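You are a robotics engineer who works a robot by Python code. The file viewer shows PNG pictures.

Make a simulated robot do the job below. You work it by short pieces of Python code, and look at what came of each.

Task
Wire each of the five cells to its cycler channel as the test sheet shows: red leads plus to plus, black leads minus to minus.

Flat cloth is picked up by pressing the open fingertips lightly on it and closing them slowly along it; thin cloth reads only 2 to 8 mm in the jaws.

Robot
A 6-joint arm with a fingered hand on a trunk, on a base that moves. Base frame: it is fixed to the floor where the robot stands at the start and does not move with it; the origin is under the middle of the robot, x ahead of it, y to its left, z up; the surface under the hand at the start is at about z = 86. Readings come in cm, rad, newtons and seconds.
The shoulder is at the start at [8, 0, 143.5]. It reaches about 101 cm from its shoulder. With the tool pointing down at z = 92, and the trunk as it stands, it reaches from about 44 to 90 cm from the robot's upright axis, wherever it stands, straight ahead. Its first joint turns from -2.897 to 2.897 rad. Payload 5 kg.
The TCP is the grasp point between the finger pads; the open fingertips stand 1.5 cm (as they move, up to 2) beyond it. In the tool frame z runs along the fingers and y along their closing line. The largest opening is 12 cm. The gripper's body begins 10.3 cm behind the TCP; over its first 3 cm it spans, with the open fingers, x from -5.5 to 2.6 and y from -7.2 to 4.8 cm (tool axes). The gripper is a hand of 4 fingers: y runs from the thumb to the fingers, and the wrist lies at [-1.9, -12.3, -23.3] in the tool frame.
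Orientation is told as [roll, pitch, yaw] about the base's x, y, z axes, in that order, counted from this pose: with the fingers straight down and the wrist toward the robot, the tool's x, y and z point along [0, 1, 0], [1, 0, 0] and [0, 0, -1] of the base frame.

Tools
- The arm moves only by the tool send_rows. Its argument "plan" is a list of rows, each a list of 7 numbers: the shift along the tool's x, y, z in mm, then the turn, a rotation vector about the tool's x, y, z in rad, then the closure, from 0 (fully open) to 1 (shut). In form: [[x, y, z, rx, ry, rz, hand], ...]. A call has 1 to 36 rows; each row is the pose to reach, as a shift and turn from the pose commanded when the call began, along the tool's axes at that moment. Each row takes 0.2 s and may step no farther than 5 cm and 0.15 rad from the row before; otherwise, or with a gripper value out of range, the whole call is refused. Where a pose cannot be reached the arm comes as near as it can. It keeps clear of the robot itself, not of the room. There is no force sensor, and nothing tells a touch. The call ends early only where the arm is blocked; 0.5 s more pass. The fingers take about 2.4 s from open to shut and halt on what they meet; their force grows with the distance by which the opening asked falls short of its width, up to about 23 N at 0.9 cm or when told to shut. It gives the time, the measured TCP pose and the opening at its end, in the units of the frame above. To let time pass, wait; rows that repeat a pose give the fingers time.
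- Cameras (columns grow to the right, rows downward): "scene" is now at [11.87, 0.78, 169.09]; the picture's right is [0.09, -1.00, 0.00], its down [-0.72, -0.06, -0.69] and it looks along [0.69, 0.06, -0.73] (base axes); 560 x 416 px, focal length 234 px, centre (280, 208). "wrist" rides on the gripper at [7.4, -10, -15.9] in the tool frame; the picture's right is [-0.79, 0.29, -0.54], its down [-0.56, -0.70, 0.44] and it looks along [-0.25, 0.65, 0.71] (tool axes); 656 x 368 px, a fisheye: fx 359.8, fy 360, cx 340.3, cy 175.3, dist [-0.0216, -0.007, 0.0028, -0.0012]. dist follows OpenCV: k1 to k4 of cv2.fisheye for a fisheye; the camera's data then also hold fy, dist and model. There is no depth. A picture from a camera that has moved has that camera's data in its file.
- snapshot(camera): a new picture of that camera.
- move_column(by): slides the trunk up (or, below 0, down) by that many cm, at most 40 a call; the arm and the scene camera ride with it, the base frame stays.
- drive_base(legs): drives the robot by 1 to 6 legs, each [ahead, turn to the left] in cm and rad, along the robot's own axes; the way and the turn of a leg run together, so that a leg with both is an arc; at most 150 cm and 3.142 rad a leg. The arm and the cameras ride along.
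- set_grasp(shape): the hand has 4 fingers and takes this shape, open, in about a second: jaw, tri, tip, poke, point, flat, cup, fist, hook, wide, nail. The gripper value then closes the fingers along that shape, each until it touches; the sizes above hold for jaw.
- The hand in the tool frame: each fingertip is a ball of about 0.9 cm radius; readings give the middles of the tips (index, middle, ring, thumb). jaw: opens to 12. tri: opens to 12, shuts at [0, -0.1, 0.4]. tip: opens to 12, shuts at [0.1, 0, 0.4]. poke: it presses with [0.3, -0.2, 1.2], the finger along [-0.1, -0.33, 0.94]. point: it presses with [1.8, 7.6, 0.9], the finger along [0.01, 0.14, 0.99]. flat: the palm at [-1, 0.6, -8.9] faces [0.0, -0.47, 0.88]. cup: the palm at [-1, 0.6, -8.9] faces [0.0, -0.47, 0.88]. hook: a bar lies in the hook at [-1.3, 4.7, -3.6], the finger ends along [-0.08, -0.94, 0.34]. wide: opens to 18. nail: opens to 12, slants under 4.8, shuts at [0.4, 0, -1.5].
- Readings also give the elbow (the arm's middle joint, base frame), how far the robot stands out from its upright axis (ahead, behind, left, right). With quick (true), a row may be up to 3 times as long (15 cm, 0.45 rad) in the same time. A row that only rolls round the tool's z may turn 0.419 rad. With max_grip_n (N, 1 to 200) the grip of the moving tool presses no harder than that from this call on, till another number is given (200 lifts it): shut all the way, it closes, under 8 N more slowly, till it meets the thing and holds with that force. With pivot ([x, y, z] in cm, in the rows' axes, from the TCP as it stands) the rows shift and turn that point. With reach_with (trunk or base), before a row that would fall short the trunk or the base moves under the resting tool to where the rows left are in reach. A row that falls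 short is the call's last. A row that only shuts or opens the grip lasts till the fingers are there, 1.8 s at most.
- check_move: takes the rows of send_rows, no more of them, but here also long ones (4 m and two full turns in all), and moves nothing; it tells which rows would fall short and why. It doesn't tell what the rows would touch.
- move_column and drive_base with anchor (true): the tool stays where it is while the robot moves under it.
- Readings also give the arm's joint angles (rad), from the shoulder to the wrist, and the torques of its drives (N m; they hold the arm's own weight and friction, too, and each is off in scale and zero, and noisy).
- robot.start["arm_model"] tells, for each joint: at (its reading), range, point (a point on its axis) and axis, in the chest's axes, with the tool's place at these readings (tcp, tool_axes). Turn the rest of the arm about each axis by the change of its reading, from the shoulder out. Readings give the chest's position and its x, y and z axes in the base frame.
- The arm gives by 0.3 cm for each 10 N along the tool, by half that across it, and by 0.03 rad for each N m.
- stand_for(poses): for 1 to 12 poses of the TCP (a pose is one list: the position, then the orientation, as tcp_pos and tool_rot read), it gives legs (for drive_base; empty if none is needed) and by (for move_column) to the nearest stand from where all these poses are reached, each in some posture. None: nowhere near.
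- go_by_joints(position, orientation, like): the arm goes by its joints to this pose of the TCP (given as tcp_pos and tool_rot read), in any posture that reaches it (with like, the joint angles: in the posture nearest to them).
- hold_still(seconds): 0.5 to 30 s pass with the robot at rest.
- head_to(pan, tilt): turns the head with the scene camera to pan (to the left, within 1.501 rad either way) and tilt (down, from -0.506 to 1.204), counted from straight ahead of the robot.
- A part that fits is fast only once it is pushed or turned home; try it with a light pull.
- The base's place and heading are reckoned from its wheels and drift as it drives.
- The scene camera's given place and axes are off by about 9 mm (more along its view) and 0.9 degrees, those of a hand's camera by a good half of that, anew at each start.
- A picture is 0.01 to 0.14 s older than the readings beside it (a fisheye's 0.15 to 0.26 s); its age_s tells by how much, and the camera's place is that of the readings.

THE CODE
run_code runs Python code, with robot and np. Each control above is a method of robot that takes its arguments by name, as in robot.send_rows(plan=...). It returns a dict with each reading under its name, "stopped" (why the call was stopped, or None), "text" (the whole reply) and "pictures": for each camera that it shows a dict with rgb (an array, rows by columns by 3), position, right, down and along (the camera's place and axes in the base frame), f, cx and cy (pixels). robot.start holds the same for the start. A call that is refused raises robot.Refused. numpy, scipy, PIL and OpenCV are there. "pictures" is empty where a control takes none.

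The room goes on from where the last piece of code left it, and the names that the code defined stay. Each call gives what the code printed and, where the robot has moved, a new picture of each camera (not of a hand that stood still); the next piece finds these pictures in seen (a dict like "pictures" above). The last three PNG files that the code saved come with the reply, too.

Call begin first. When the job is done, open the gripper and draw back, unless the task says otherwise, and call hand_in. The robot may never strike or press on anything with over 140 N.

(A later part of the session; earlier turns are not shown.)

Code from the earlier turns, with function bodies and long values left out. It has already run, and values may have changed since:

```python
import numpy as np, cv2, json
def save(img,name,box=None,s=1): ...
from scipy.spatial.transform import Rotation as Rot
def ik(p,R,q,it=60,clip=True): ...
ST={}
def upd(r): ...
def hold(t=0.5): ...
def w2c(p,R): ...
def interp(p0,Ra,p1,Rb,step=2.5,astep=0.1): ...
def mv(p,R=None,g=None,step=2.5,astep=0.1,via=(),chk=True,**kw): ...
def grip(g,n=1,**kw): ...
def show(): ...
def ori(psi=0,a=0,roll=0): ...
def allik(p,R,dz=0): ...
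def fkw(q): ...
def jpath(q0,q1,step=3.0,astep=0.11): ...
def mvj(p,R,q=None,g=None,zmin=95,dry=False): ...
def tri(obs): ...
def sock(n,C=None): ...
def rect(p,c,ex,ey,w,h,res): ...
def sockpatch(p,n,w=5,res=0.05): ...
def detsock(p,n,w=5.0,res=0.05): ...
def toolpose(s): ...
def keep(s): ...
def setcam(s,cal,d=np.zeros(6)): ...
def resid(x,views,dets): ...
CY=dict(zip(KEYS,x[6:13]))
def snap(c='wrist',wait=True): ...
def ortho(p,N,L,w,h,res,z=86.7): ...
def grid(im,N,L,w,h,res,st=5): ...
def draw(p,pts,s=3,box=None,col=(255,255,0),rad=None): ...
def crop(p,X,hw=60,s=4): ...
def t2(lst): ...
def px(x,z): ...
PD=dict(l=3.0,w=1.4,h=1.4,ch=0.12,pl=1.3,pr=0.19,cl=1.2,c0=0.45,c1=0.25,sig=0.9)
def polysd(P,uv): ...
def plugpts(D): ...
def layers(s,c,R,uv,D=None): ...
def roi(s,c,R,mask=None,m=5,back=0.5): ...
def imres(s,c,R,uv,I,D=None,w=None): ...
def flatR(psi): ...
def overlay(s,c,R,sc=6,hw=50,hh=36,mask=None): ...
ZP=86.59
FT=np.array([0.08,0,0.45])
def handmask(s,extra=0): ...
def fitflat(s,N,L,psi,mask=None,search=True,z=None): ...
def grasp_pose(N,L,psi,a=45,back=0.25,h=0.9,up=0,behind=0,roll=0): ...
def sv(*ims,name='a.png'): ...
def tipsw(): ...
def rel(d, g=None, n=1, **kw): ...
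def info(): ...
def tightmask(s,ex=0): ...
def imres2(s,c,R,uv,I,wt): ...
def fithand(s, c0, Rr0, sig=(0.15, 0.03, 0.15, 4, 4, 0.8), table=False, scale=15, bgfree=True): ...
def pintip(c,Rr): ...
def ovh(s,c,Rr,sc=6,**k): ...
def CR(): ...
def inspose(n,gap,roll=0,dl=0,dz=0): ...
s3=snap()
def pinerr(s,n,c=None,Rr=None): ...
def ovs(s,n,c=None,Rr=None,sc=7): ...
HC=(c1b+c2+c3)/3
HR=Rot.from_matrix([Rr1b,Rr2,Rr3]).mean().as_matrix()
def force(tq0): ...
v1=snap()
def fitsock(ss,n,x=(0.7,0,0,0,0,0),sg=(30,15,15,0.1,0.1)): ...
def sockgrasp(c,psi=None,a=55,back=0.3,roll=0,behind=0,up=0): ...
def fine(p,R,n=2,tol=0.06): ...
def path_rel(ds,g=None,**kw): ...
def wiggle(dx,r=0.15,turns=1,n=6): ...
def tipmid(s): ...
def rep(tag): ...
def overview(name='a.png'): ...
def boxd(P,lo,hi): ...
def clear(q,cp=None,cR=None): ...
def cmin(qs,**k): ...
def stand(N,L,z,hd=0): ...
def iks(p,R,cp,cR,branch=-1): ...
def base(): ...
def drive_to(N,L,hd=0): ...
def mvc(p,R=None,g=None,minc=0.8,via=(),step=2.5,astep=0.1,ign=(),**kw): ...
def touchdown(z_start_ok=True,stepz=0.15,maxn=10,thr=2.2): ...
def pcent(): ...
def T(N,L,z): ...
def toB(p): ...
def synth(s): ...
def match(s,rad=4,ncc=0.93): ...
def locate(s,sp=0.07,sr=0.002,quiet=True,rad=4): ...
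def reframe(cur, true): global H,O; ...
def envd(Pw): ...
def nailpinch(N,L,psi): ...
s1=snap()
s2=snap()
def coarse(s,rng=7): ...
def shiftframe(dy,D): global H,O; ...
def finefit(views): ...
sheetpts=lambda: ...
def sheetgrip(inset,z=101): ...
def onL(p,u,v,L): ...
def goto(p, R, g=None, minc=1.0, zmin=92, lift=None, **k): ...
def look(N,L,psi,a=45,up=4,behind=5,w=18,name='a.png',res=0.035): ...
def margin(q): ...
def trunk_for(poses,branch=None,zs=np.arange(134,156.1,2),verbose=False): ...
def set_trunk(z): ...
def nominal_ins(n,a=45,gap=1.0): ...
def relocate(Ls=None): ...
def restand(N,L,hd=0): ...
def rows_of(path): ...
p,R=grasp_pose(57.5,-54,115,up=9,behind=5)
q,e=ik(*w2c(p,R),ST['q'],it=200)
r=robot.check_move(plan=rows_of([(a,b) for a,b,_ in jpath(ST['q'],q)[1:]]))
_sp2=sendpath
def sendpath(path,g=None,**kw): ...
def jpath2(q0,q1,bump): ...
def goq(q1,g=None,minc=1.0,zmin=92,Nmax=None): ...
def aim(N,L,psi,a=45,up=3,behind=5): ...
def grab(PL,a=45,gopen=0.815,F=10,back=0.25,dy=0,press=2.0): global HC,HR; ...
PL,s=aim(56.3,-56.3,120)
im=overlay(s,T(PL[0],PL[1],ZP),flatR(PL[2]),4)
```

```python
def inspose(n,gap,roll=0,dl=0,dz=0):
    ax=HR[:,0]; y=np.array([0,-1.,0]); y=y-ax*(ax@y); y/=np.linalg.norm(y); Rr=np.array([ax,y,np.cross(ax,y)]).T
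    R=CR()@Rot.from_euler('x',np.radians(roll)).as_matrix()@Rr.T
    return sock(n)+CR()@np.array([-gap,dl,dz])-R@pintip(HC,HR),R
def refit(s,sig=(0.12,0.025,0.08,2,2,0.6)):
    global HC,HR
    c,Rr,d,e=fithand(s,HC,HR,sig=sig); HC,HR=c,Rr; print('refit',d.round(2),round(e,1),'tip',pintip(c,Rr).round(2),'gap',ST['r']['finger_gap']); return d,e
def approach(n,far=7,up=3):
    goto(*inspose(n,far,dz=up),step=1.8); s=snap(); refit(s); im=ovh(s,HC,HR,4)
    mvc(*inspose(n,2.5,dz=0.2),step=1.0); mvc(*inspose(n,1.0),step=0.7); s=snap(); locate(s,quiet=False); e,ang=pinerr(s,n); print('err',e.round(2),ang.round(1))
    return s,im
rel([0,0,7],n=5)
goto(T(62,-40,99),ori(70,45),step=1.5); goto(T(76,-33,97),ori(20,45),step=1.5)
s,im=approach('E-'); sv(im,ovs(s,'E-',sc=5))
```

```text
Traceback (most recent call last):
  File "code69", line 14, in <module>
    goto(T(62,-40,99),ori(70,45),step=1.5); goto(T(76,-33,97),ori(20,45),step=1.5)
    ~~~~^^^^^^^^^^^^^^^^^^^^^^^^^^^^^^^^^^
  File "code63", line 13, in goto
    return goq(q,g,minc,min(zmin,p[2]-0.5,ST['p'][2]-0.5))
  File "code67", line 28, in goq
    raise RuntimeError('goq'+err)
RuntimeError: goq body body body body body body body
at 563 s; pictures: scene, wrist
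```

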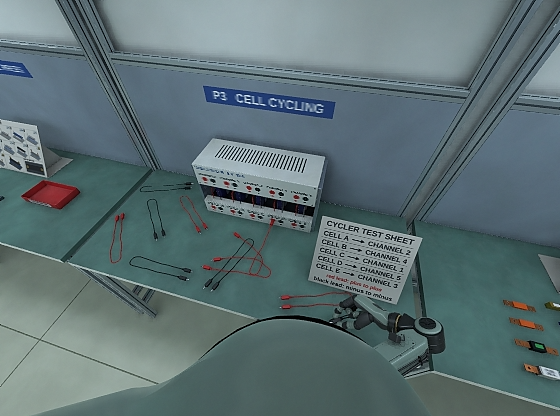

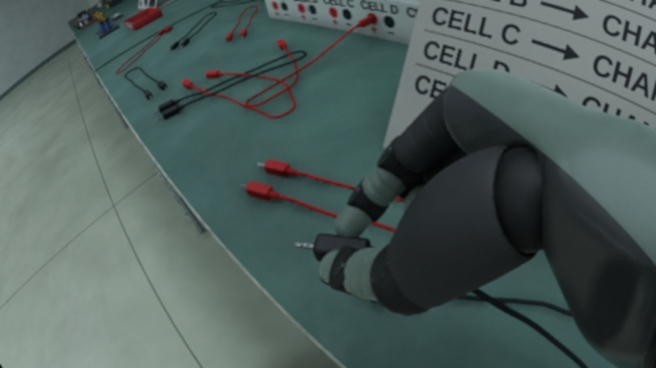

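```python
goto(T(67,-36,98),ori(110,35),step=1.5); goto(T(79,-29,98),ori(60,30),step=1.5)
s,im=approach('E-'); sv(im,ovs(s,'E-',sc=5))
```

```text
refit [ 0.01  0.01 -0.04 -1.13 -1.91  0.54] 4.8 tip [ 1.75 -0.06  3.29] gap 0.93
loc 3 [ 0.05  0.1  -0.01] [ 0.1 -0.2  0. ] rms 0.08
err [-1.08 -0.02 -0.06] [ 0.3 -0.3]
at 576 s; pictures: scene, wrist, a.png
```

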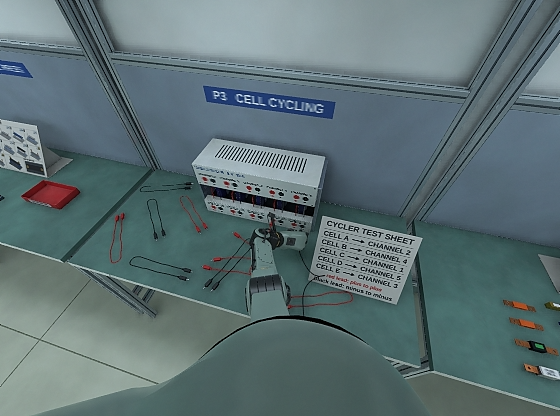

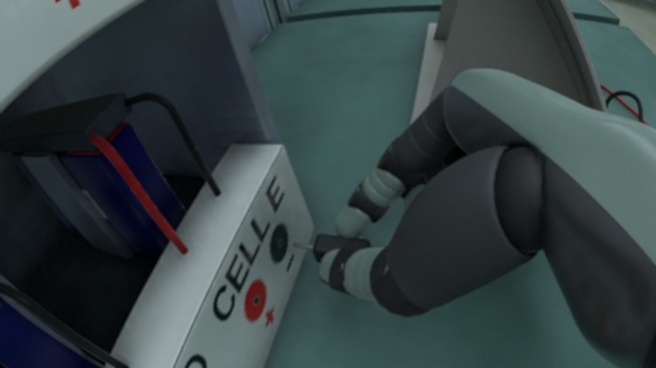

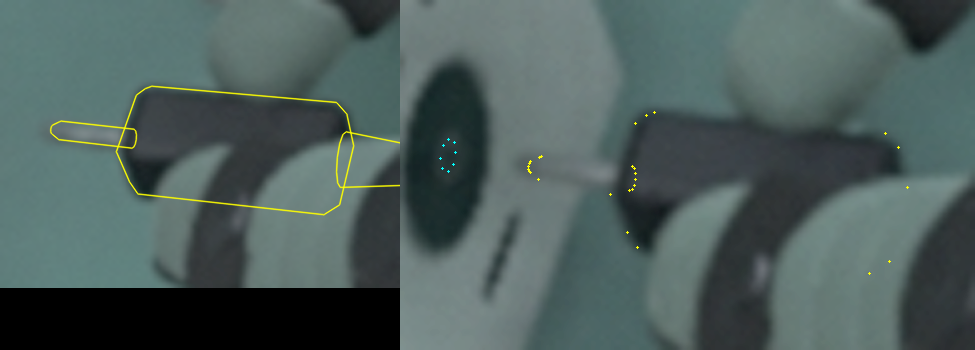

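```python
def obs(n):
    s=snap(); k=locate(s); return s,pinerr(s,n)[0]
def enter(n,e=None,target=0.85):
    if e is None: s,e=obs(n)
    path_rel([[-0.45-e[0],-e[1]*0.7,-e[2]*0.7]])
    for i in range(2):
        s,e=obs(n); print('pre',e.round(2))
        if np.hypot(e[1],e[2])<0.08: break
        path_rel([[0,-e[1]*0.7,-e[2]*0.7]])
    ims=[ovs(s,n,sc=3)]; cmd=e[0]; tq=np.array(ST['r']['joint torques']); ok=True
    for i in range(8):
        dx=0.3 if cmd<0.3 else 0.25
        if cmd<-0.2: dx=0.05-cmd; path_rel([[dx/2,0,0],[dx,0,0]])
        else: wiggle(dx,r=0.08 if cmd<0.3 else 0.12)
        cmd+=dx; s,e=obs(n); g=ST['r']['finger_gap']; print('cmd %.2f'%cmd,e.round(2),force(tq).round(1),'gap',g,s['tips'][[0,3],1])
        if e[0]>=target: break
        if cmd-e[0]>0.42 or g<0.6 or s['tips'][0,1]-s['tips'][3,1]<2.45: ok=e[0]>0.5; break
    ims.append(ovs(s,n,sc=3)); ST['lag']=cmd-e[0]; ST['depth']=e[0]
    return ok,ims
ok,ims=enter('E-',pinerr(s,'E-')[0]); print(ok); sv(*ims)
```

```text
pre [-0.43  0.02  0.01]
cmd 0.05 [0.04 0.03 0.02] [0.7 0.5 0.8] gap 1.02 [ 1.52 -1.38]
cmd 0.35 [ 0.4   0.07 -0.  ] [1.6 1.2 0.3] gap 0.88 [ 1.44 -1.44]
cmd 0.60 [0.65 0.05 0.05] [ 2.1 -0.4  0.7] gap 0.98 [ 1.46 -1.47]
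cmd 0.85 [0.76 0.09 0.11] [2.7 0.4 1.1] gap 0.87 [ 1.48 -1.23]
cmd 1.10 [0.78 0.12 0.21] [3.3 0.5 0.6] gap 0.86 [ 1.48 -1.23]
cmd 1.35 [0.85 0.14 0.3 ] [4.5 1.4 1.8] gap 0.86 [ 1.48 -1.34]
True
at 589 s; pictures: scene, wrist, a.png
```

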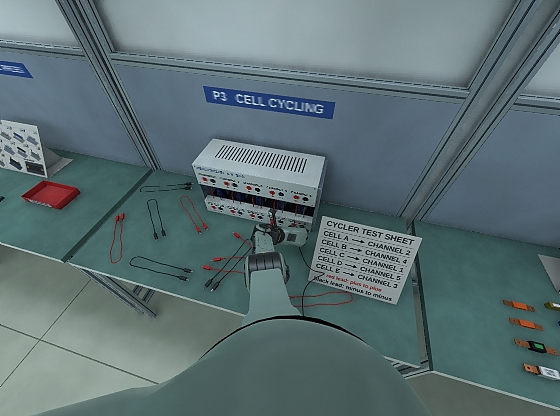

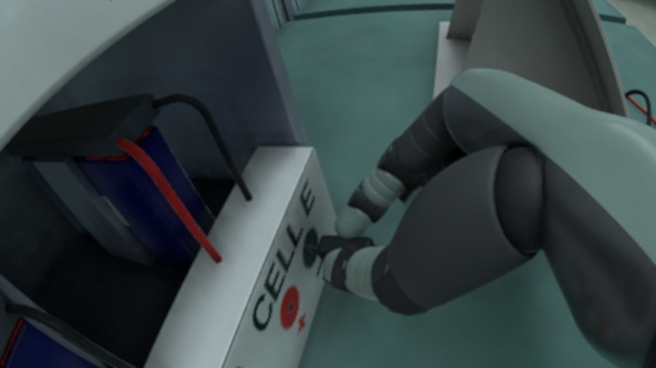

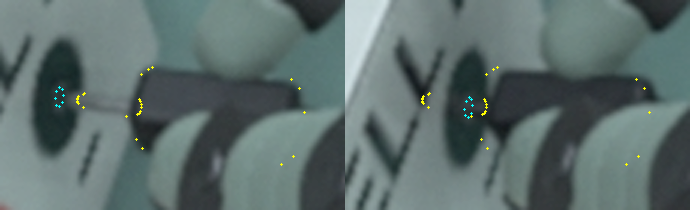

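```python
def tm(s,n): return tipmid(s)-CR().T@sock(n)
def seat(n,depth=0.72,a=55,F=12,relax=None,gopen=0.825,roll=0,maxlag=0.62):
    relax=max(ST.get('lag',0),0) if relax is None else relax
    if relax>0.05: path_rel([[-relax,0,0]])
    grip(gopen,2); s=snap(); locate(s); ims=[ovs(s,n,sc=3)]
    tgt=np.array([depth-PD['pl']-PD['l']/2-0.35,0,-0.12])
    R=ori(np.degrees(CY['yaw']),a,roll); P=sock(n)+CR()@tgt-R@FT
    mv(P,R,step=0.5,astep=0.06)
    for i in range(2):
        s=snap(); locate(s); e=CR().T@(P-s['p'])
        if np.hypot(e[1],e[2])<0.1: break
        path_rel([e*0.8])
    tq=np.array(ST['r']['joint torques']); t0=CR().T@(s['p']+s['R']@FT-sock(n))
    grip(1.0,3,max_grip_n=F); g=ST['r']['finger_gap']
    if g<0.6: print('no plug in the pinch',g); return False,ims
    path_rel([[0,-t0[1]*0.7,0.02-t0[2]]]); cmd=t0[0]; prev=[]; ok=False
    for i in range(9):
        dx=0.3 if i<2 else 0.2
        if prev and cmd-prev[-1]>maxlag: dx=0.0
        wiggle(dx,r=0.15); cmd+=dx; s=snap(); locate(s); t=CR().T@(s['p']+s['R']@FT-sock(n)); prev.append(t[0])
        print(' cmd %.2f'%cmd,t.round(2),force(tq).round(0),s['tips'][[0,3],:2].tolist())
        if np.hypot(t[1],t[2]-0.03)>0.14: path_rel([[0,-t[1]*0.6,(0.03-t[2])*0.6]])
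        if t[0]>t0[0]+(1.29-depth)+0.05 and cmd-t[0]>0.45 and len(prev)>1 and prev[-1]-prev[-2]<0.1: ok=True; break
        if abs(s['tips'][0,0]-s['tips'][3,0])>0.9: print('shear'); break
    ims.append(ovs(s,n,sc=3))
    path_rel([[-(cmd-t[0])+0.05,0,0]]); grip(gopen,2); s=snap(); locate(s); ims.append(ovs(s,n,sc=3))
    return ok,ims
def verify(n,back=3.0,up=2.5):
    path_rel([[-0.3,0,0.8],[-back/2,0,up*0.7],[-back,0,up]]); s=snap(); locate(s)
    x,(c,R)=fitsock([s],n,(1.2,0,-2,0,0,0),sg=(12,2,2,0.05,0.05)); print('seated',n,x.round(2)); return overlay(s,c,R,3,55,35)
ok,ims=seat('E-'); print(ok); sv(*ims,verify('E-'))
```

```text
Traceback (most recent call last):
  File "code72", line 32, in <module>
    ok,ims=seat('E-'); print(ok); sv(*ims,verify('E-'))
           ~~~~^^^^^^
  File "code72", line 9, in seat
    mv(P,R,step=0.5,astep=0.06)
    ~~^^^^^^^^^^^^^^^^^^^^^^^^^
  File "code4", line 29, in mv
    if e>0.3 or j>0.6: raise RuntimeError(f'path bad err {e:.2f} jump {j:.2f} q {s[int(np.argmax([x[1] for x in s]))][0].round(2)}')
                       ^^^^^^^^^^^^^^^^^^^^^^^^^^^^^^^^^^^^^^^^^^^^^^^^^^^^^^^^^^^^^^^^^^^^^^^^^^^^^^^^^^^^^^^^^^^^^^^^^^^^^^^^^^^^^
RuntimeError: path bad err 7.31 jump 0.14 q [-0.39  0.74  0.    0.07 -1.47 -0.95  3.  ]
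at 592 s; pictures: scene, wrist
```

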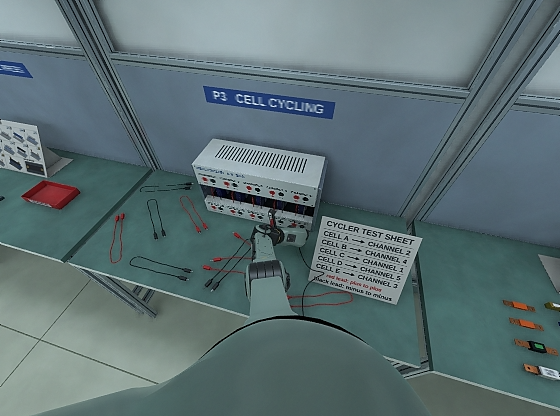

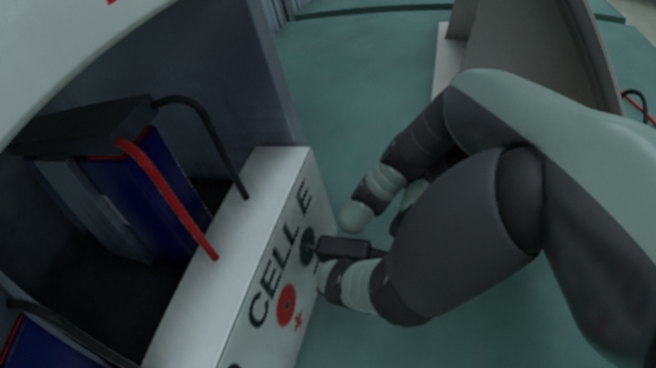

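```python
def seatpose(n,a=55): 
    R=ori(np.degrees(CY['yaw']),a); return sock(n)+CR()@np.array([-1.3,0,0])-R@FT,R
path_rel([[-0.3,0,1],[-1,0,2.2]])
m,z=trunk_for([nominal_ins('E-',gap=7),nominal_ins('E-',gap=-1),seatpose('E-')],verbose=True); print(m,z); set_trunk(z); show()
p,R=seatpose('E-'); mv(p+CR()@np.array([-1.2,0,1.8]),R,step=1); ST['lag']=0
ok,ims=seat('E-',0.68); print(ok); sv(*ims,verify('E-'))
```

```text
134.0 0.35; 136.0 0.35; 138.0 0.35; 140.0 0.35; 142.0 0.35; 144.0 0.35; 146.0 0.31; 148.0 0.24; 150.0 0.15; 152.0 0.03; 154.0 -9; 156.0 -9; 0.30208 144.0
p [ 95.17 -15.24  93.35] rpy [0.816, 0.002, -1.398] q [-0.4   0.42  0.    1.24 -0.95 -1.37  2.38] gap 2.06 elbow [47.61, -26.72, 108.34] base [23.63, -40.91, 0.235] chest z 144.3 t 594.7
 cmd -2.34 [-2.58  0.01 -0.07] [ 6.  1. -1.] [[0.18, 1.44], [0.02, -1.45]]
 cmd -2.04 [-2.45 -0.07 -0.02] [ 9.  0. -1.] [[0.19, 1.32], [-0.18, -1.45]]
 cmd -1.84 [-2.32 -0.09 -0.09] [11.  0. -1.] [[0.19, 1.32], [-0.15, -1.29]]
 cmd -1.64 [-2.09 -0.05  0.08] [14. -1. -0.] [[0.19, 1.32], [-0.24, -1.31]]
 cmd -1.44 [-1.97 -0.03  0.13] [13. -0. -0.] [[0.19, 1.32], [-0.24, -1.31]]
 cmd -1.24 [-1.69 -0.04  0.09] [9. 2. 0.] [[0.24, 1.24], [-0.24, -1.31]]
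 cmd -1.04 [-1.61 -0.05  0.04] [16. -1. -4.] [[0.24, 1.24], [-0.25, -1.41]]
locate: too few patches 1
True
seated E- [ 1.25  6.02  2.09 -0.3   0.04 -0.03]
at 619 s; pictures: scene, wrist, a.png
```

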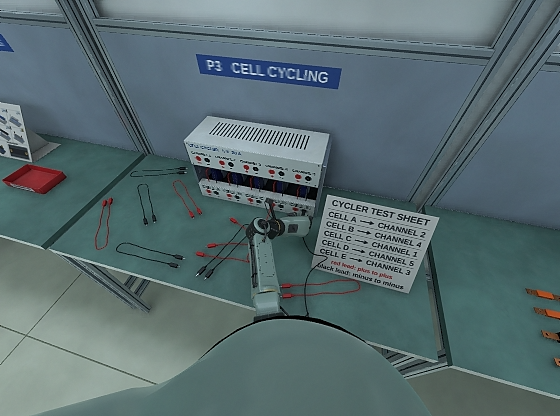

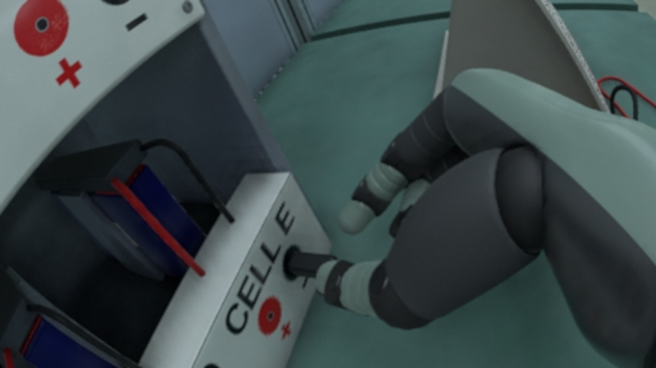

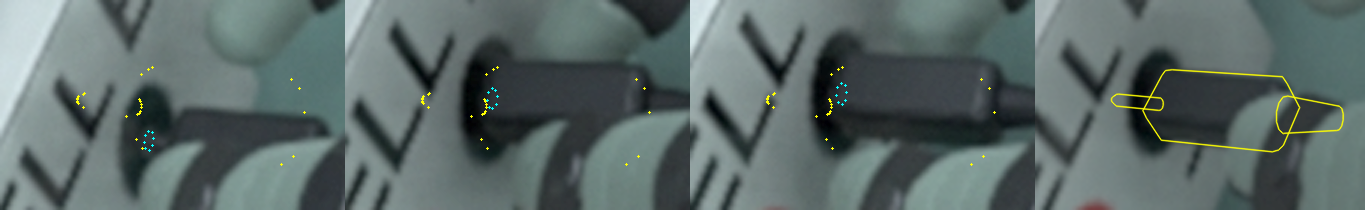

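```python
def verify(n):
    path_rel([[-0.3,0,0.8],[-1.5,0,1.8],[-3,0.3,2.0],[-4,1.3,2.0]]); s=snap(); locate(s)
    x,(c,R)=fitsock([s],n,(1.2,0,-2,0,0,0),sg=(12,2,2,0.05,0.05)); print('seated',n,x.round(2)); return overlay(s,c,R,3,55,35)
def prep_pick(N,L,psi,a=45):
    m,z=trunk_for([grasp_pose(N,L,psi,a,up=8,behind=5),grasp_pose(N,L,psi,a)]); print('pick margin',round(m,2),z)
    if m<-0.05: raise RuntimeError('no trunk height')
    return z
goto(T(80,-30,100),ori(30,40)); goto(T(70,-33,101),ori(100,35))
set_trunk(prep_pick(62,-38,108)); s=look(62,-38,108,up=7,w=24,res=0.045); S=overview('b.png')
```

```text
pick margin 0.2 156.0
at 630 s; pictures: scene, wrist, a.png, b.png
```

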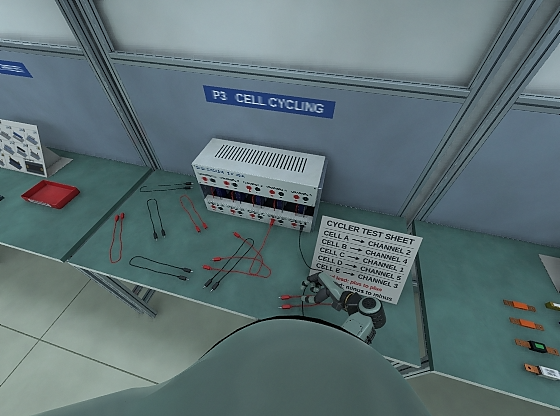

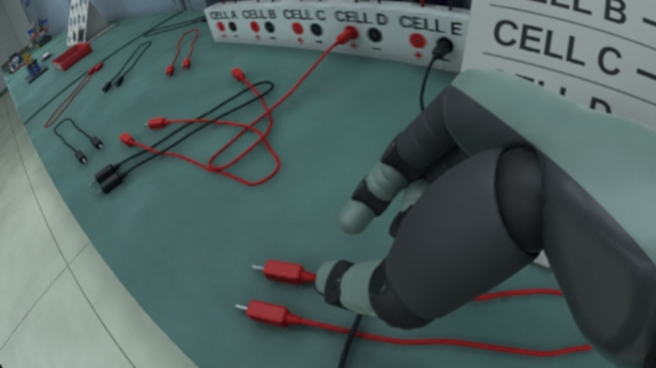

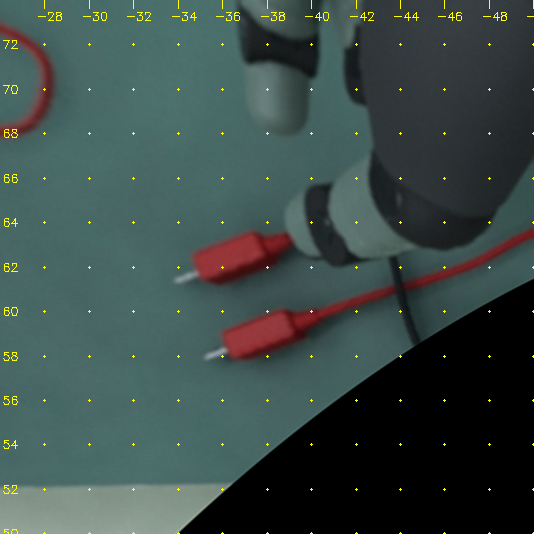

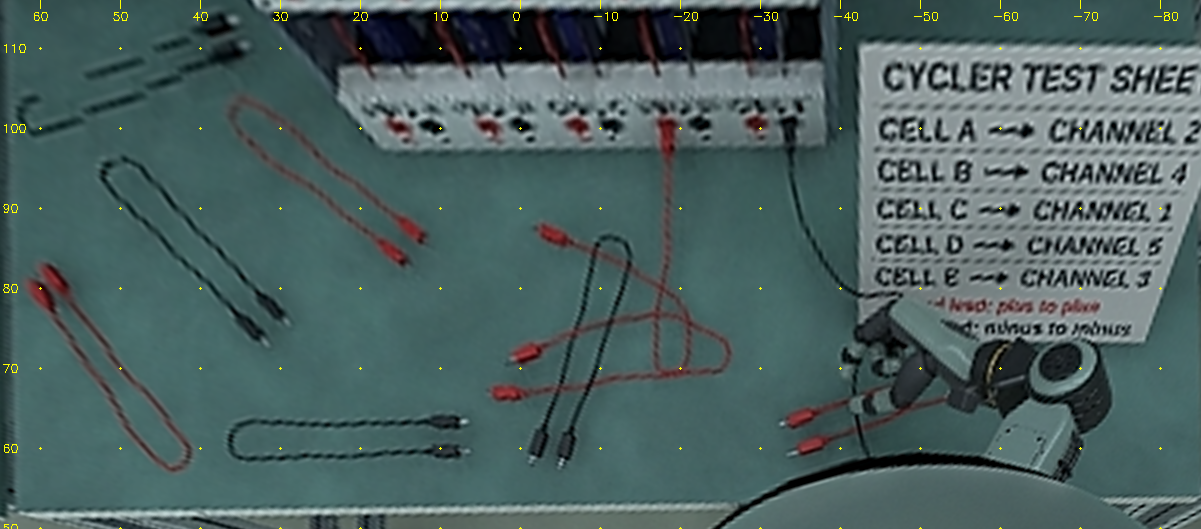

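```python
goto(T(58,-54,104),ori(110,35)); s=snap(); 
save(grid(ortho(s,64,-44,34,36,0.05,86.4),64,-44,34,36,0.05,2),'a.png')
```

```text
at 632 s; pictures: scene, wrist, a.png
```

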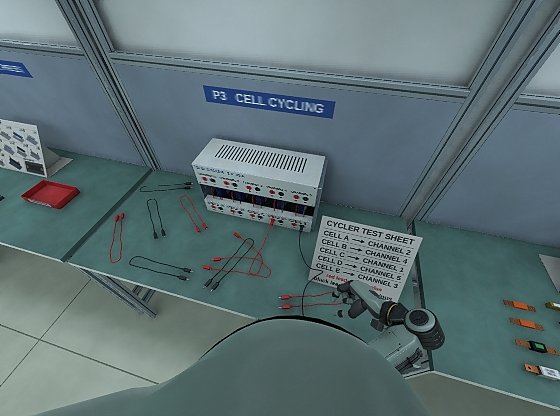

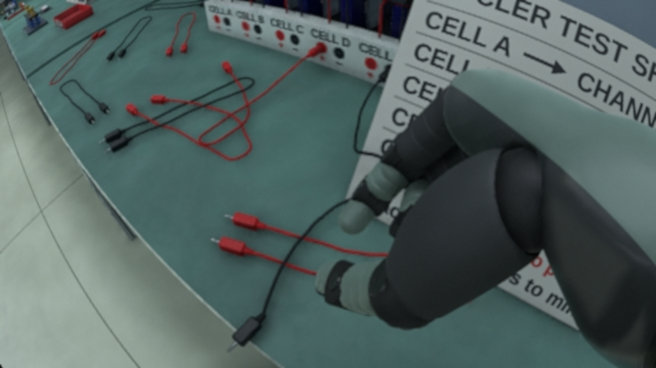

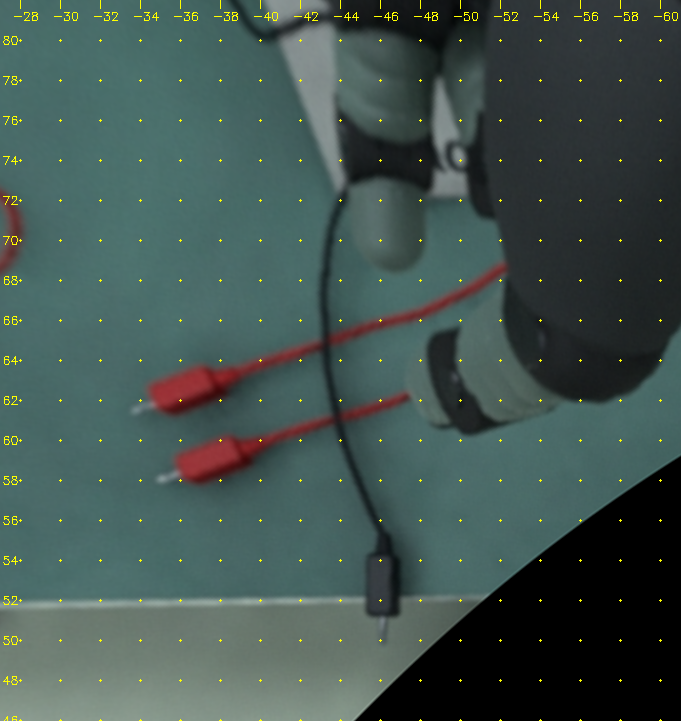

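```python
for a in (35,25,15):
    print(a,trunk_for([grasp_pose(52.8,-46.1,180,a,up=8,behind=5),grasp_pose(52.8,-46.1,180,a),grasp_pose(60,-27,140,a)]))
```

```text
35 (-9, None)
25 (-9, None)
15 (-9, None)
at 632 s; pictures: none, as the robot has not moved
```

```python
for a in (35,25,15,0):
  for nm,ps in [('look',grasp_pose(52.8,-46.1,180,a,up=8,behind=5)),('grasp',grasp_pose(52.8,-46.1,180,a)),('put',grasp_pose(60,-27,140,a))]:
    q=iks(*ps,ST['cp'],ST['cR']); print(a,nm,None if q is None else (q.round(2).tolist(),clear(q)['sheet']))
print(base(),ST['cp'])
```

```text
35 look None
35 grasp None
35 put ([0.06, 0.04, 0.0, 1.34, 0.87, -1.44, -0.84], (10.3, 16))
25 look None
25 grasp ([0.36, 0.1, 0.0, 1.34, 0.53, -2.0, -1.66], (11.7, 19))
25 put ([0.0, -0.04, 0.0, 1.51, 0.76, -1.34, -0.83], (12.8, 16))
15 look None
15 grasp ([0.39, 0.0, 0.0, 1.51, 0.55, -1.94, -1.75], (14.3, 6))
15 put ([-0.07, -0.12, 0.0, 1.63, 0.64, -1.23, -0.81], (15.3, 16))
0 look ([0.4, -0.03, 0.0, 1.82, 0.65, -1.96, -1.73], (15.4, 6))
0 grasp ([0.45, -0.14, 0.0, 1.7, 0.6, -1.81, -1.92], (16.0, 6))
0 put ([-0.23, -0.22, 0.0, 1.76, 0.42, -1.04, -0.74], (17.6, 7))
[ 1.78823868e+01 -4.54832217e+01  3.17997291e-02] [ 23.7  -40.75 155.87]
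at 632 s; pictures: none, as the robot has not moved
```

```python
def stand_search(poses,dNs=(0,-6,6,-12,10),zs=(156,152,148,144,140,136),branch=-1,dLs=(0,)):
    b=base(); out=[]
    for dL in dLs:
      for dN in dNs:
        if b[0]+dN>27: continue
        for z in zs:
            cp=T(b[0]+dN,b[1]+dL,z); m=0.35
            for p,R in poses:
                q=iks(p,R,cp,ST['cR'],branch)
                if q is None: m=-9; break
                c=clear(q,cp=cp); m=min(m,margin(q))
                if min(c['cycler'][0],c['sheet'][0],c['wall'][0])<0.8 or (c['table'][0]<2 and c['table'][1]>18): m=-5; break
            if m>-1: out.append((round(m-0.008*abs(dN)-0.004*abs(dL),2),dN,dL,z))
    return sorted(out,reverse=True)[:5]
print(stand_search([grasp_pose(52.8,-46.1,180,20,up=6,behind=4),grasp_pose(52.8,-46.1,180,20),grasp_pose(60,-27,140,20)]))
upd(robot.drive_base(legs=[[-11,0]],anchor=True)); print(base())
goto(T(56,-46,94),ori(178,15))
PL,s=aim(52.8,-46.1,180,20,up=3,behind=4); sv(overlay(s,T(PL[0],PL[1],ZP),flatR(PL[2]),5)); show()
```

```text
[(np.float64(-0.02), -12, 0, 156)]
[ 6.79965756e+00 -4.57344431e+01  2.98354679e-02]
fit [ 52.84 -46.25 179.74] 11.6
p [ 62.43 -33.32  90.14] rpy [0.347, -0.003, 1.769] q [ 0.27  0.44  0.    0.98  0.58 -1.86 -1.65] gap 2.35 elbow [41.27, -41.95, 120.6] base [12.77, -43.36, 0.236] chest z 155.79 t 639.9
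at 640 s; pictures: scene, wrist, a.png
```

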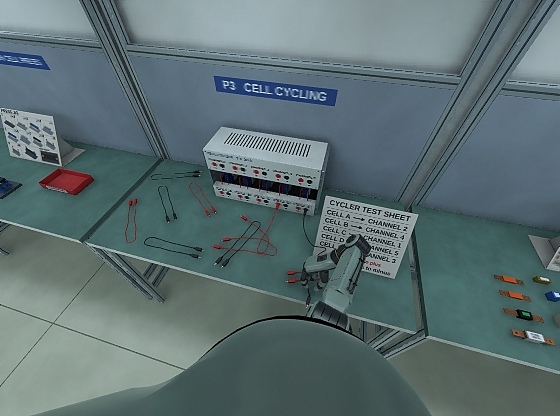

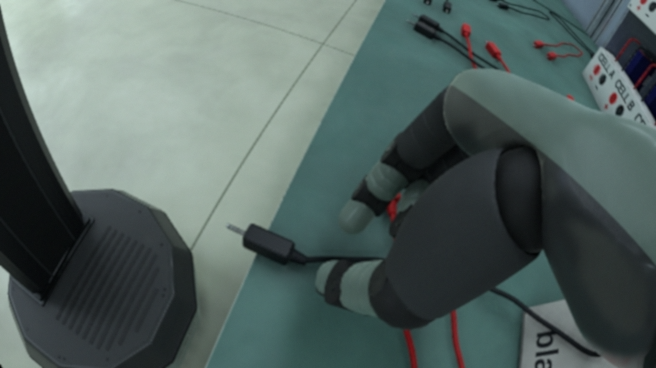

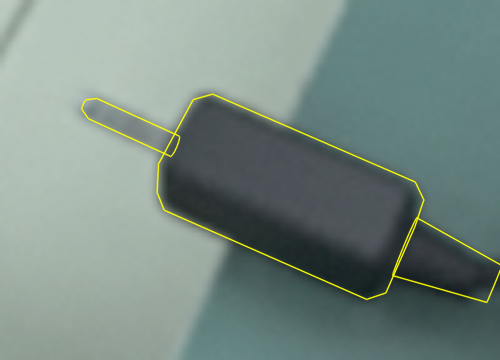

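```python
ims=grab(PL,20,back=0.4)
def putdown(N,L,psi,lift=5,via=()):
    Rp=flatR(psi); ax=HR[:,0]; y=np.array([0,-1.,0]); y=y-ax*(ax@y); y/=np.linalg.norm(y); Rr=np.array([ax,y,np.cross(ax,y)]).T
    R=Rp@Rr.T; P=T(N,L,ZP)-R@HC
    mvc(P+[0,0,lift],R,via=via,step=1.5,ign=('table',)); mv(P+[0,0,0.15],R,step=0.7); hold(0.5); grip(0.8,2); rel([0,0,5],n=4); hold(0.5)
if ST['r']['finger_gap']>0.7:
    rel([0,0,3],n=3); putdown(60,-26,140,lift=6,via=[(T(58,-38,94),ori(165,20))])
sv(*ims); S=overview('b.png')
```

```text
down 6 3.4 [87.2  87.35]
gap 1.03 0.89 tips [[0.2, 1.37, 0.5], [0.07, -1.49, 0.39]]
d1 [ 0.13  0.17  0.19  3.62 -1.25  3.63] d2 [ 0.    0.02 -0.09  1.04 -1.82  1.31] res 6.7 8.0 c [ 0.31 -0.13  1.07] tip [ 3.05 -0.36  1.87]
at 662 s; pictures: scene, wrist, a.png, b.png
```

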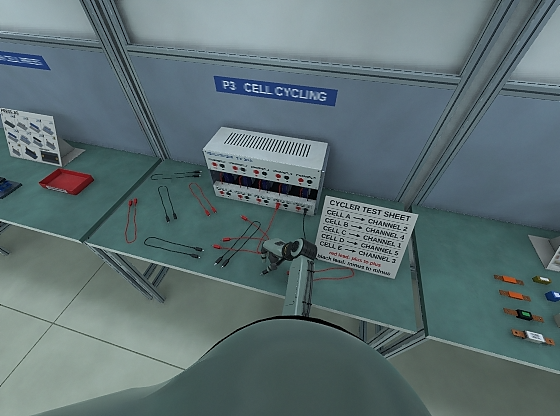

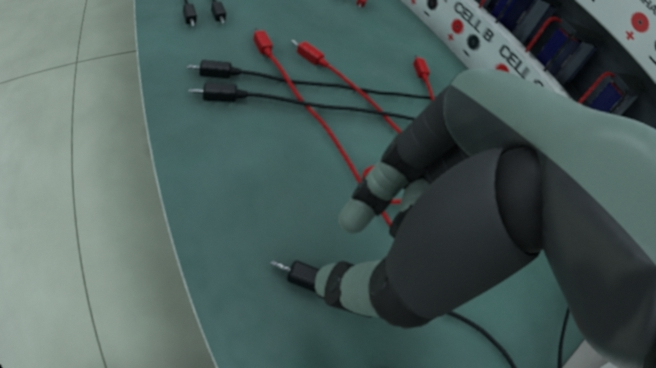

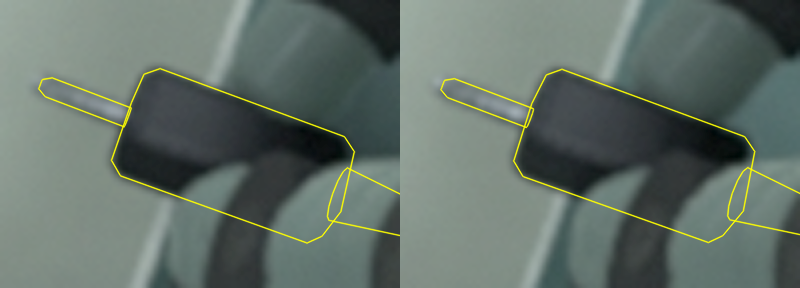

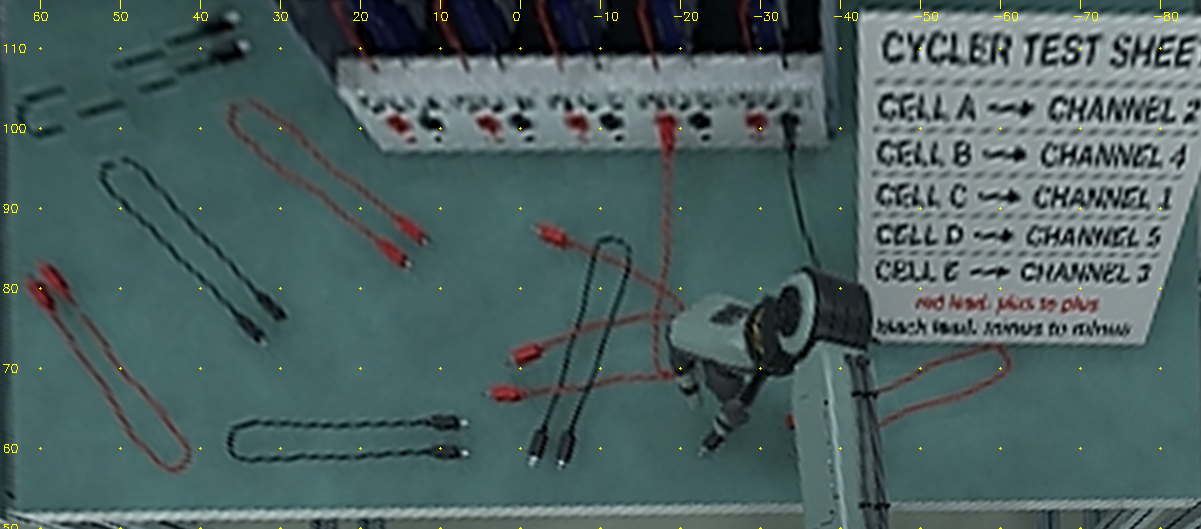

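```python
def pick(N,L,psi,a=45,tol=1.6,**k):
    PL,s=aim(N,L,psi,a); im=overlay(s,T(PL[0],PL[1],ZP),flatR(PL[2]),4)
    if np.abs(PL-[N,L,psi]).dot([1,1,0.07])>tol:
        print('fit far from guess'); sv(im,grid(ortho(s,N,L,14,14,0.035,86.8),N,L,14,14,0.035,2)); return False
    sv(im,*grab(PL,a,**k)); return ST['r']['finger_gap']>0.7
rel([0,0,5],n=3); set_trunk(prep_pick(59,-37.7,110))
print(pick(59,-37.7,110))
```

```text
pick margin 0.35 156.0
fit [ 58.86 -37.68 110.51] 5.0
down 5 4.9 [87.12 87.29]
gap 1.02 0.87 tips [[0.18, 1.36, 0.46], [0.15, -1.52, 0.32]]
d1 [ 0.08  0.15 -0.07  0.29  0.06  0.31] d2 [-0.03  0.01 -0.05 -0.18  2.94  3.82] res 7.8 6.8 c [ 0.01 -0.1   1.18] tip [ 1.91 -0.31  3.3 ]
True
at 677 s; pictures: scene, wrist, a.png
```

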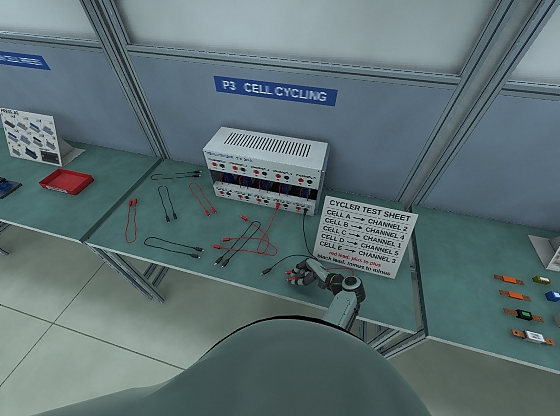

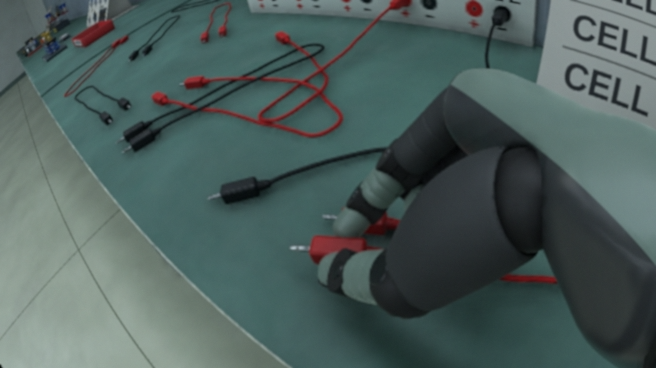

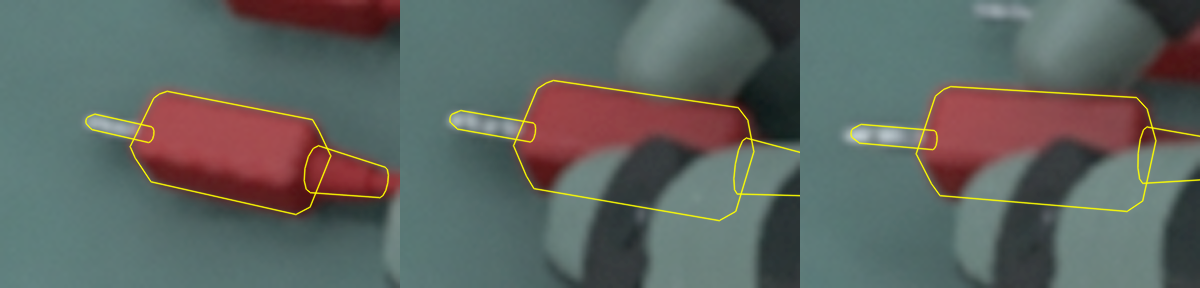

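```python
rel([0,0,6],n=4); s=snap()
def angs(Rr): 
    ax=Rr[:,0]; return np.degrees([np.arcsin(-ax[1]),np.arctan2(ax[2],ax[0])]).round(1)
print('now',angs(HR),HC.round(2),s['tips'][[0,3]].tolist())
for sg in [(0.15,0.03,0.1,2,2,0.7),(0.15,0.03,0.1,3,10,10),(0.3,0.3,0.3,5,10,10)]:
    for sc in (15,5):
        c,Rr,d,e=fithand(s,HC,HR,sig=sg,scale=sc); print(sg,sc,angs(Rr),c.round(2),pintip(c,Rr).round(2),round(e,2))
print('first grasp')
for s_ in (s1,s2,s3):
    pass
s_old=v1
```

```text
now [ 4.2 48.1] [ 0.01 -0.1   1.18] [[0.15, 1.38, 0.42], [0.15, -1.64, 0.33]]
(0.15, 0.03, 0.1, 2, 2, 0.7) 15 [ 2.6 42.7] [ 0.02 -0.05  1.24] [ 2.12 -0.17  3.18] 6.27
(0.15, 0.03, 0.1, 2, 2, 0.7) 5 [ 3.5 41.4] [-0.08  0.12  1.5 ] [ 2.06 -0.06  3.39] 6.11
(0.15, 0.03, 0.1, 3, 10, 10) 15 [ 2.2 43.1] [ 0.03 -0.05  1.23] [ 2.11 -0.16  3.19] 6.24
(0.15, 0.03, 0.1, 3, 10, 10) 5 [ 3.5 41.4] [-0.08  0.12  1.5 ] [ 2.06 -0.06  3.39] 6.11
(0.3, 0.3, 0.3, 5, 10, 10) 15 [ 4.2 40.4] [-0.13  0.2   1.63] [ 2.04 -0.01  3.48] 6.07
(0.3, 0.3, 0.3, 5, 10, 10) 5 [ 4.5 40. ] [-0.16  0.24  1.7 ] [2.02 0.01 3.53] 6.07
first grasp
at 679 s; pictures: scene, wrist
```

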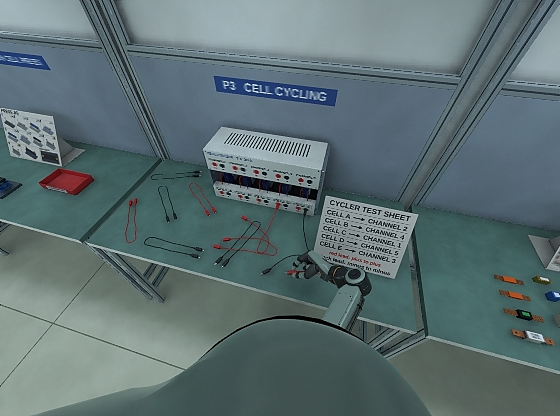

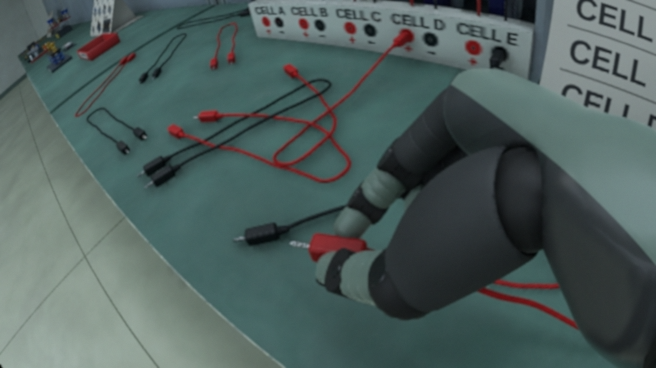

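```python
def refit(s,sig=(0.12,0.03,0.08,3,4,1.5)):
    global HC,HR
    c0=HC.copy(); c0[1]=0.5*c0[1]+0.5*(s['tips'][[0,3],1].mean()+0.075)
    c,Rr,d,e=fithand(s,c0,HR,sig=sig); HC,HR=c,Rr; print('refit',angs(Rr),'c',c.round(2),'tip',pintip(c,Rr).round(2),'res',round(e,1),'gap',ST['r']['finger_gap']); return d,e
def trunk_ins(n):
    m,z=trunk_for([nominal_ins(n,gap=9),nominal_ins(n,gap=-1),seatpose(n)]); print('ins margin',round(m,2),z)
    if m<0: raise RuntimeError('no trunk height')
    set_trunk(z)
def approach(n,far=8,up=4,reloc=False):
    goto(*inspose(n,far,dz=up),step=1.8); s=snap(); V=[s]
    if ST['r']['finger_gap']<0.6: raise RuntimeError('plug lost')
    refit(s)
    if reloc: finefit(V)
    mvc(*inspose(n,3.0,dz=0.3),step=1.0); s=snap(); refit(s); im=ovh(s,HC,HR,4)
    if reloc: finefit(V+[s])
    mvc(*inspose(n,1.0),step=0.7); s=snap(); locate(s,quiet=False); e,ang=pinerr(s,n); print('err',e.round(2),ang.round(1))
    return s,im
refit(s)
goto(T(66,-40,103),ori(100,35),step=1.5)
upd(robot.drive_base(legs=[[12,0]],anchor=True))
goto(T(80,-31,102),ori(50,30),step=1.5); trunk_ins('E+')
s,im=approach('E+',reloc=True); sv(im,ovs(s,'E+',sc=5))
```

```text
refit [ 2.4 42.9] c [ 0.02 -0.04  1.26] tip [ 2.11 -0.16  3.2 ] res 6.2 gap 1.11
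ins margin 0.3 142.0
refit [ 2.7 40.8] c [ 0.02 -0.02  1.26] tip [ 2.18 -0.16  3.13] res 7.2 gap 0.97
[8] [ 0.1   -0.174  0.001 -0.009] 0.18
[10] [ 0.003 -0.     0.     0.   ] 0.13
[10] [ 0.002 -0.     0.    -0.   ] 0.09
base [ 1.881e+01 -4.581e+01  4.000e-02]
refit [ 4.3 39.8] c [-0.02 -0.05  1.29] tip [ 2.17 -0.26  3.12] res 5.0 gap 0.96
[8, 5] [-0.056  0.017 -0.013  0.003] 0.26
[10, 4] [-0.016 -0.002 -0.009  0.001] 0.19
[10, 4] [-0.001 -0.001 -0.008  0.   ] 0.19
base [ 1.877e+01 -4.549e+01  4.000e-02]
loc 4 [-0.05  0.    0.01] [ 0.6  1.  -2.2] rms 0.15
err [-1.04  0.12 -0.07] [0.3 0.2]
at 696 s; pictures: scene, wrist, a.png
```

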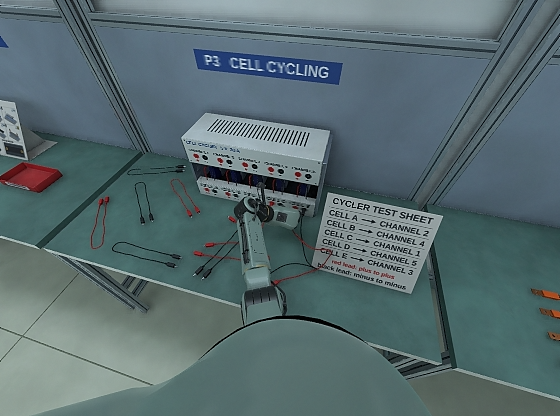

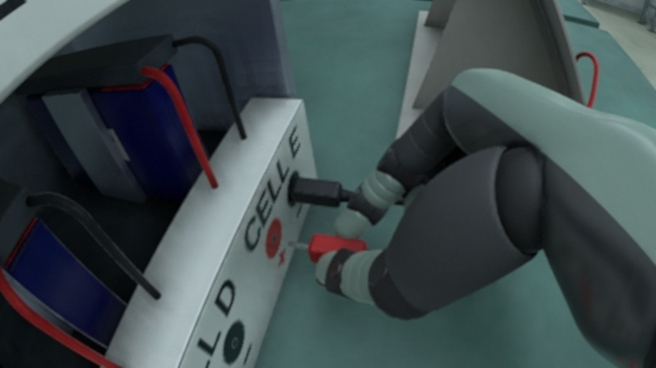

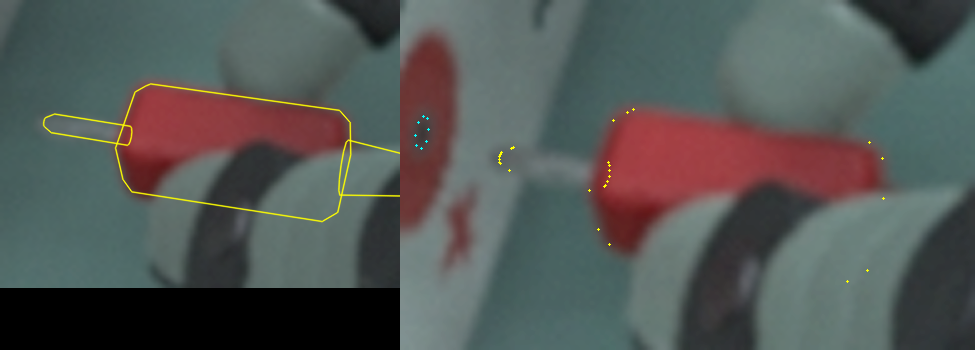

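```python
ok,ims=enter('E+',pinerr(s,'E+')[0],target=0.66); print(ok); sv(*ims)
```

```text
pre [-0.39  0.05  0.06]
cmd 0.05 [0.02 0.03 0.09] [-1.   1.3  1.5] gap 0.96 [ 1.36 -1.57]
locate: too few patches 1
cmd 0.35 [ 0.18 -0.12  0.25] [0.5 0.5 0.9] gap 0.96 [ 1.36 -1.57]
locate: too few patches 1
cmd 0.60 [ 0.43 -0.03  0.25] [1.  0.1 0.6] gap 0.98 [ 1.36 -1.6 ]
locate: too few patches 1
cmd 0.85 [0.57 0.07 0.27] [ 2.9 -0.1  0.4] gap 0.92 [ 1.36 -1.52]
locate: too few patches 0
cmd 1.10 [ 0.79 -0.03  0.16] [4.  1.2 3. ] gap 0.92 [ 1.36 -1.5 ]
True
at 707 s; pictures: scene, wrist, a.png
```

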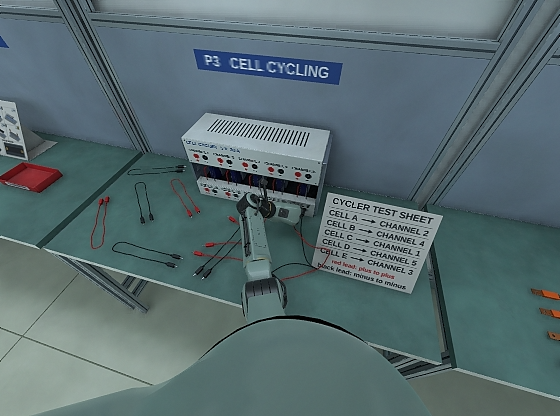

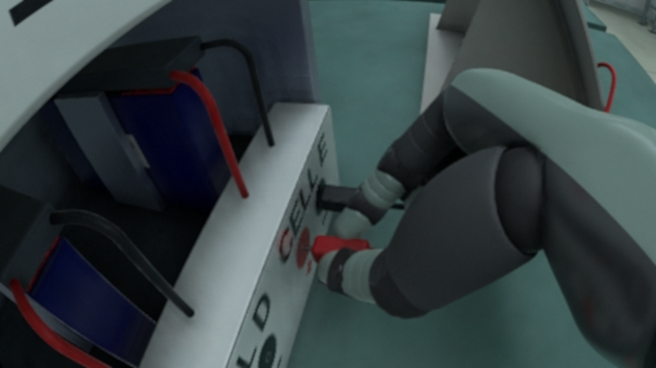

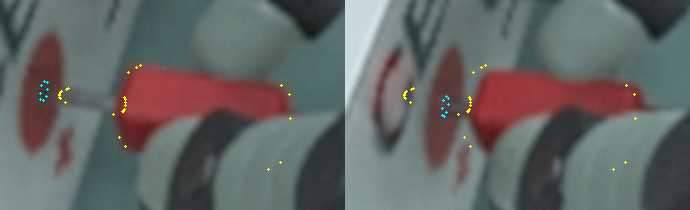

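```python
ok,ims=seat('E+',0.68); print(ok); sv(*ims,verify('E+'))
```

```text
locate: too few patches 1
locate: too few patches 1
locate: too few patches 1
 cmd -2.48 [-2.45 -0.3  -0.26] [-2.  2.  3.] [[0.26, 1.14], [-0.14, -1.53]]
locate: too few patches 1
 cmd -2.18 [-2.15 -0.12 -0.24] [1. 4. 7.] [[0.26, 1.14], [-0.18, -1.54]]
locate: too few patches 1
 cmd -1.98 [-2.01 -0.08 -0.16] [1. 4. 7.] [[0.18, 1.31], [-0.27, -1.37]]
locate: too few patches 1
 cmd -1.78 [-1.77 -0.01  0.02] [-3.  5.  9.] [[0.18, 1.31], [-0.27, -1.37]]
locate: too few patches 1
 cmd -1.58 [-1.4  -0.05 -0.05] [-2.  5.  8.] [[0.18, 1.31], [-0.27, -1.37]]
locate: too few patches 1
 cmd -1.38 [-1.45 -0.09 -0.01] [1. 4. 7.] [[0.18, 1.31], [-0.42, -1.46]]
locate: too few patches 1
 cmd -1.18 [-1.43 -0.07 -0.07] [3. 3. 5.] [[0.18, 1.31], [-0.42, -1.46]]
locate: too few patches 1
 cmd -0.98 [-1.25 -0.02  0.08] [3. 3. 8.] [[0.18, 1.31], [-0.49, -1.42]]
locate: too few patches 0
 cmd -0.78 [-1.14 -0.01  0.12] [8. 3. 7.] [[0.18, 1.31], [-0.49, -1.42]]
locate: too few patches 1
False
seated E+ [ 1.26 -6.14 -0.94  0.49  0.01  0.05]
at 740 s; pictures: scene, wrist, a.png
```

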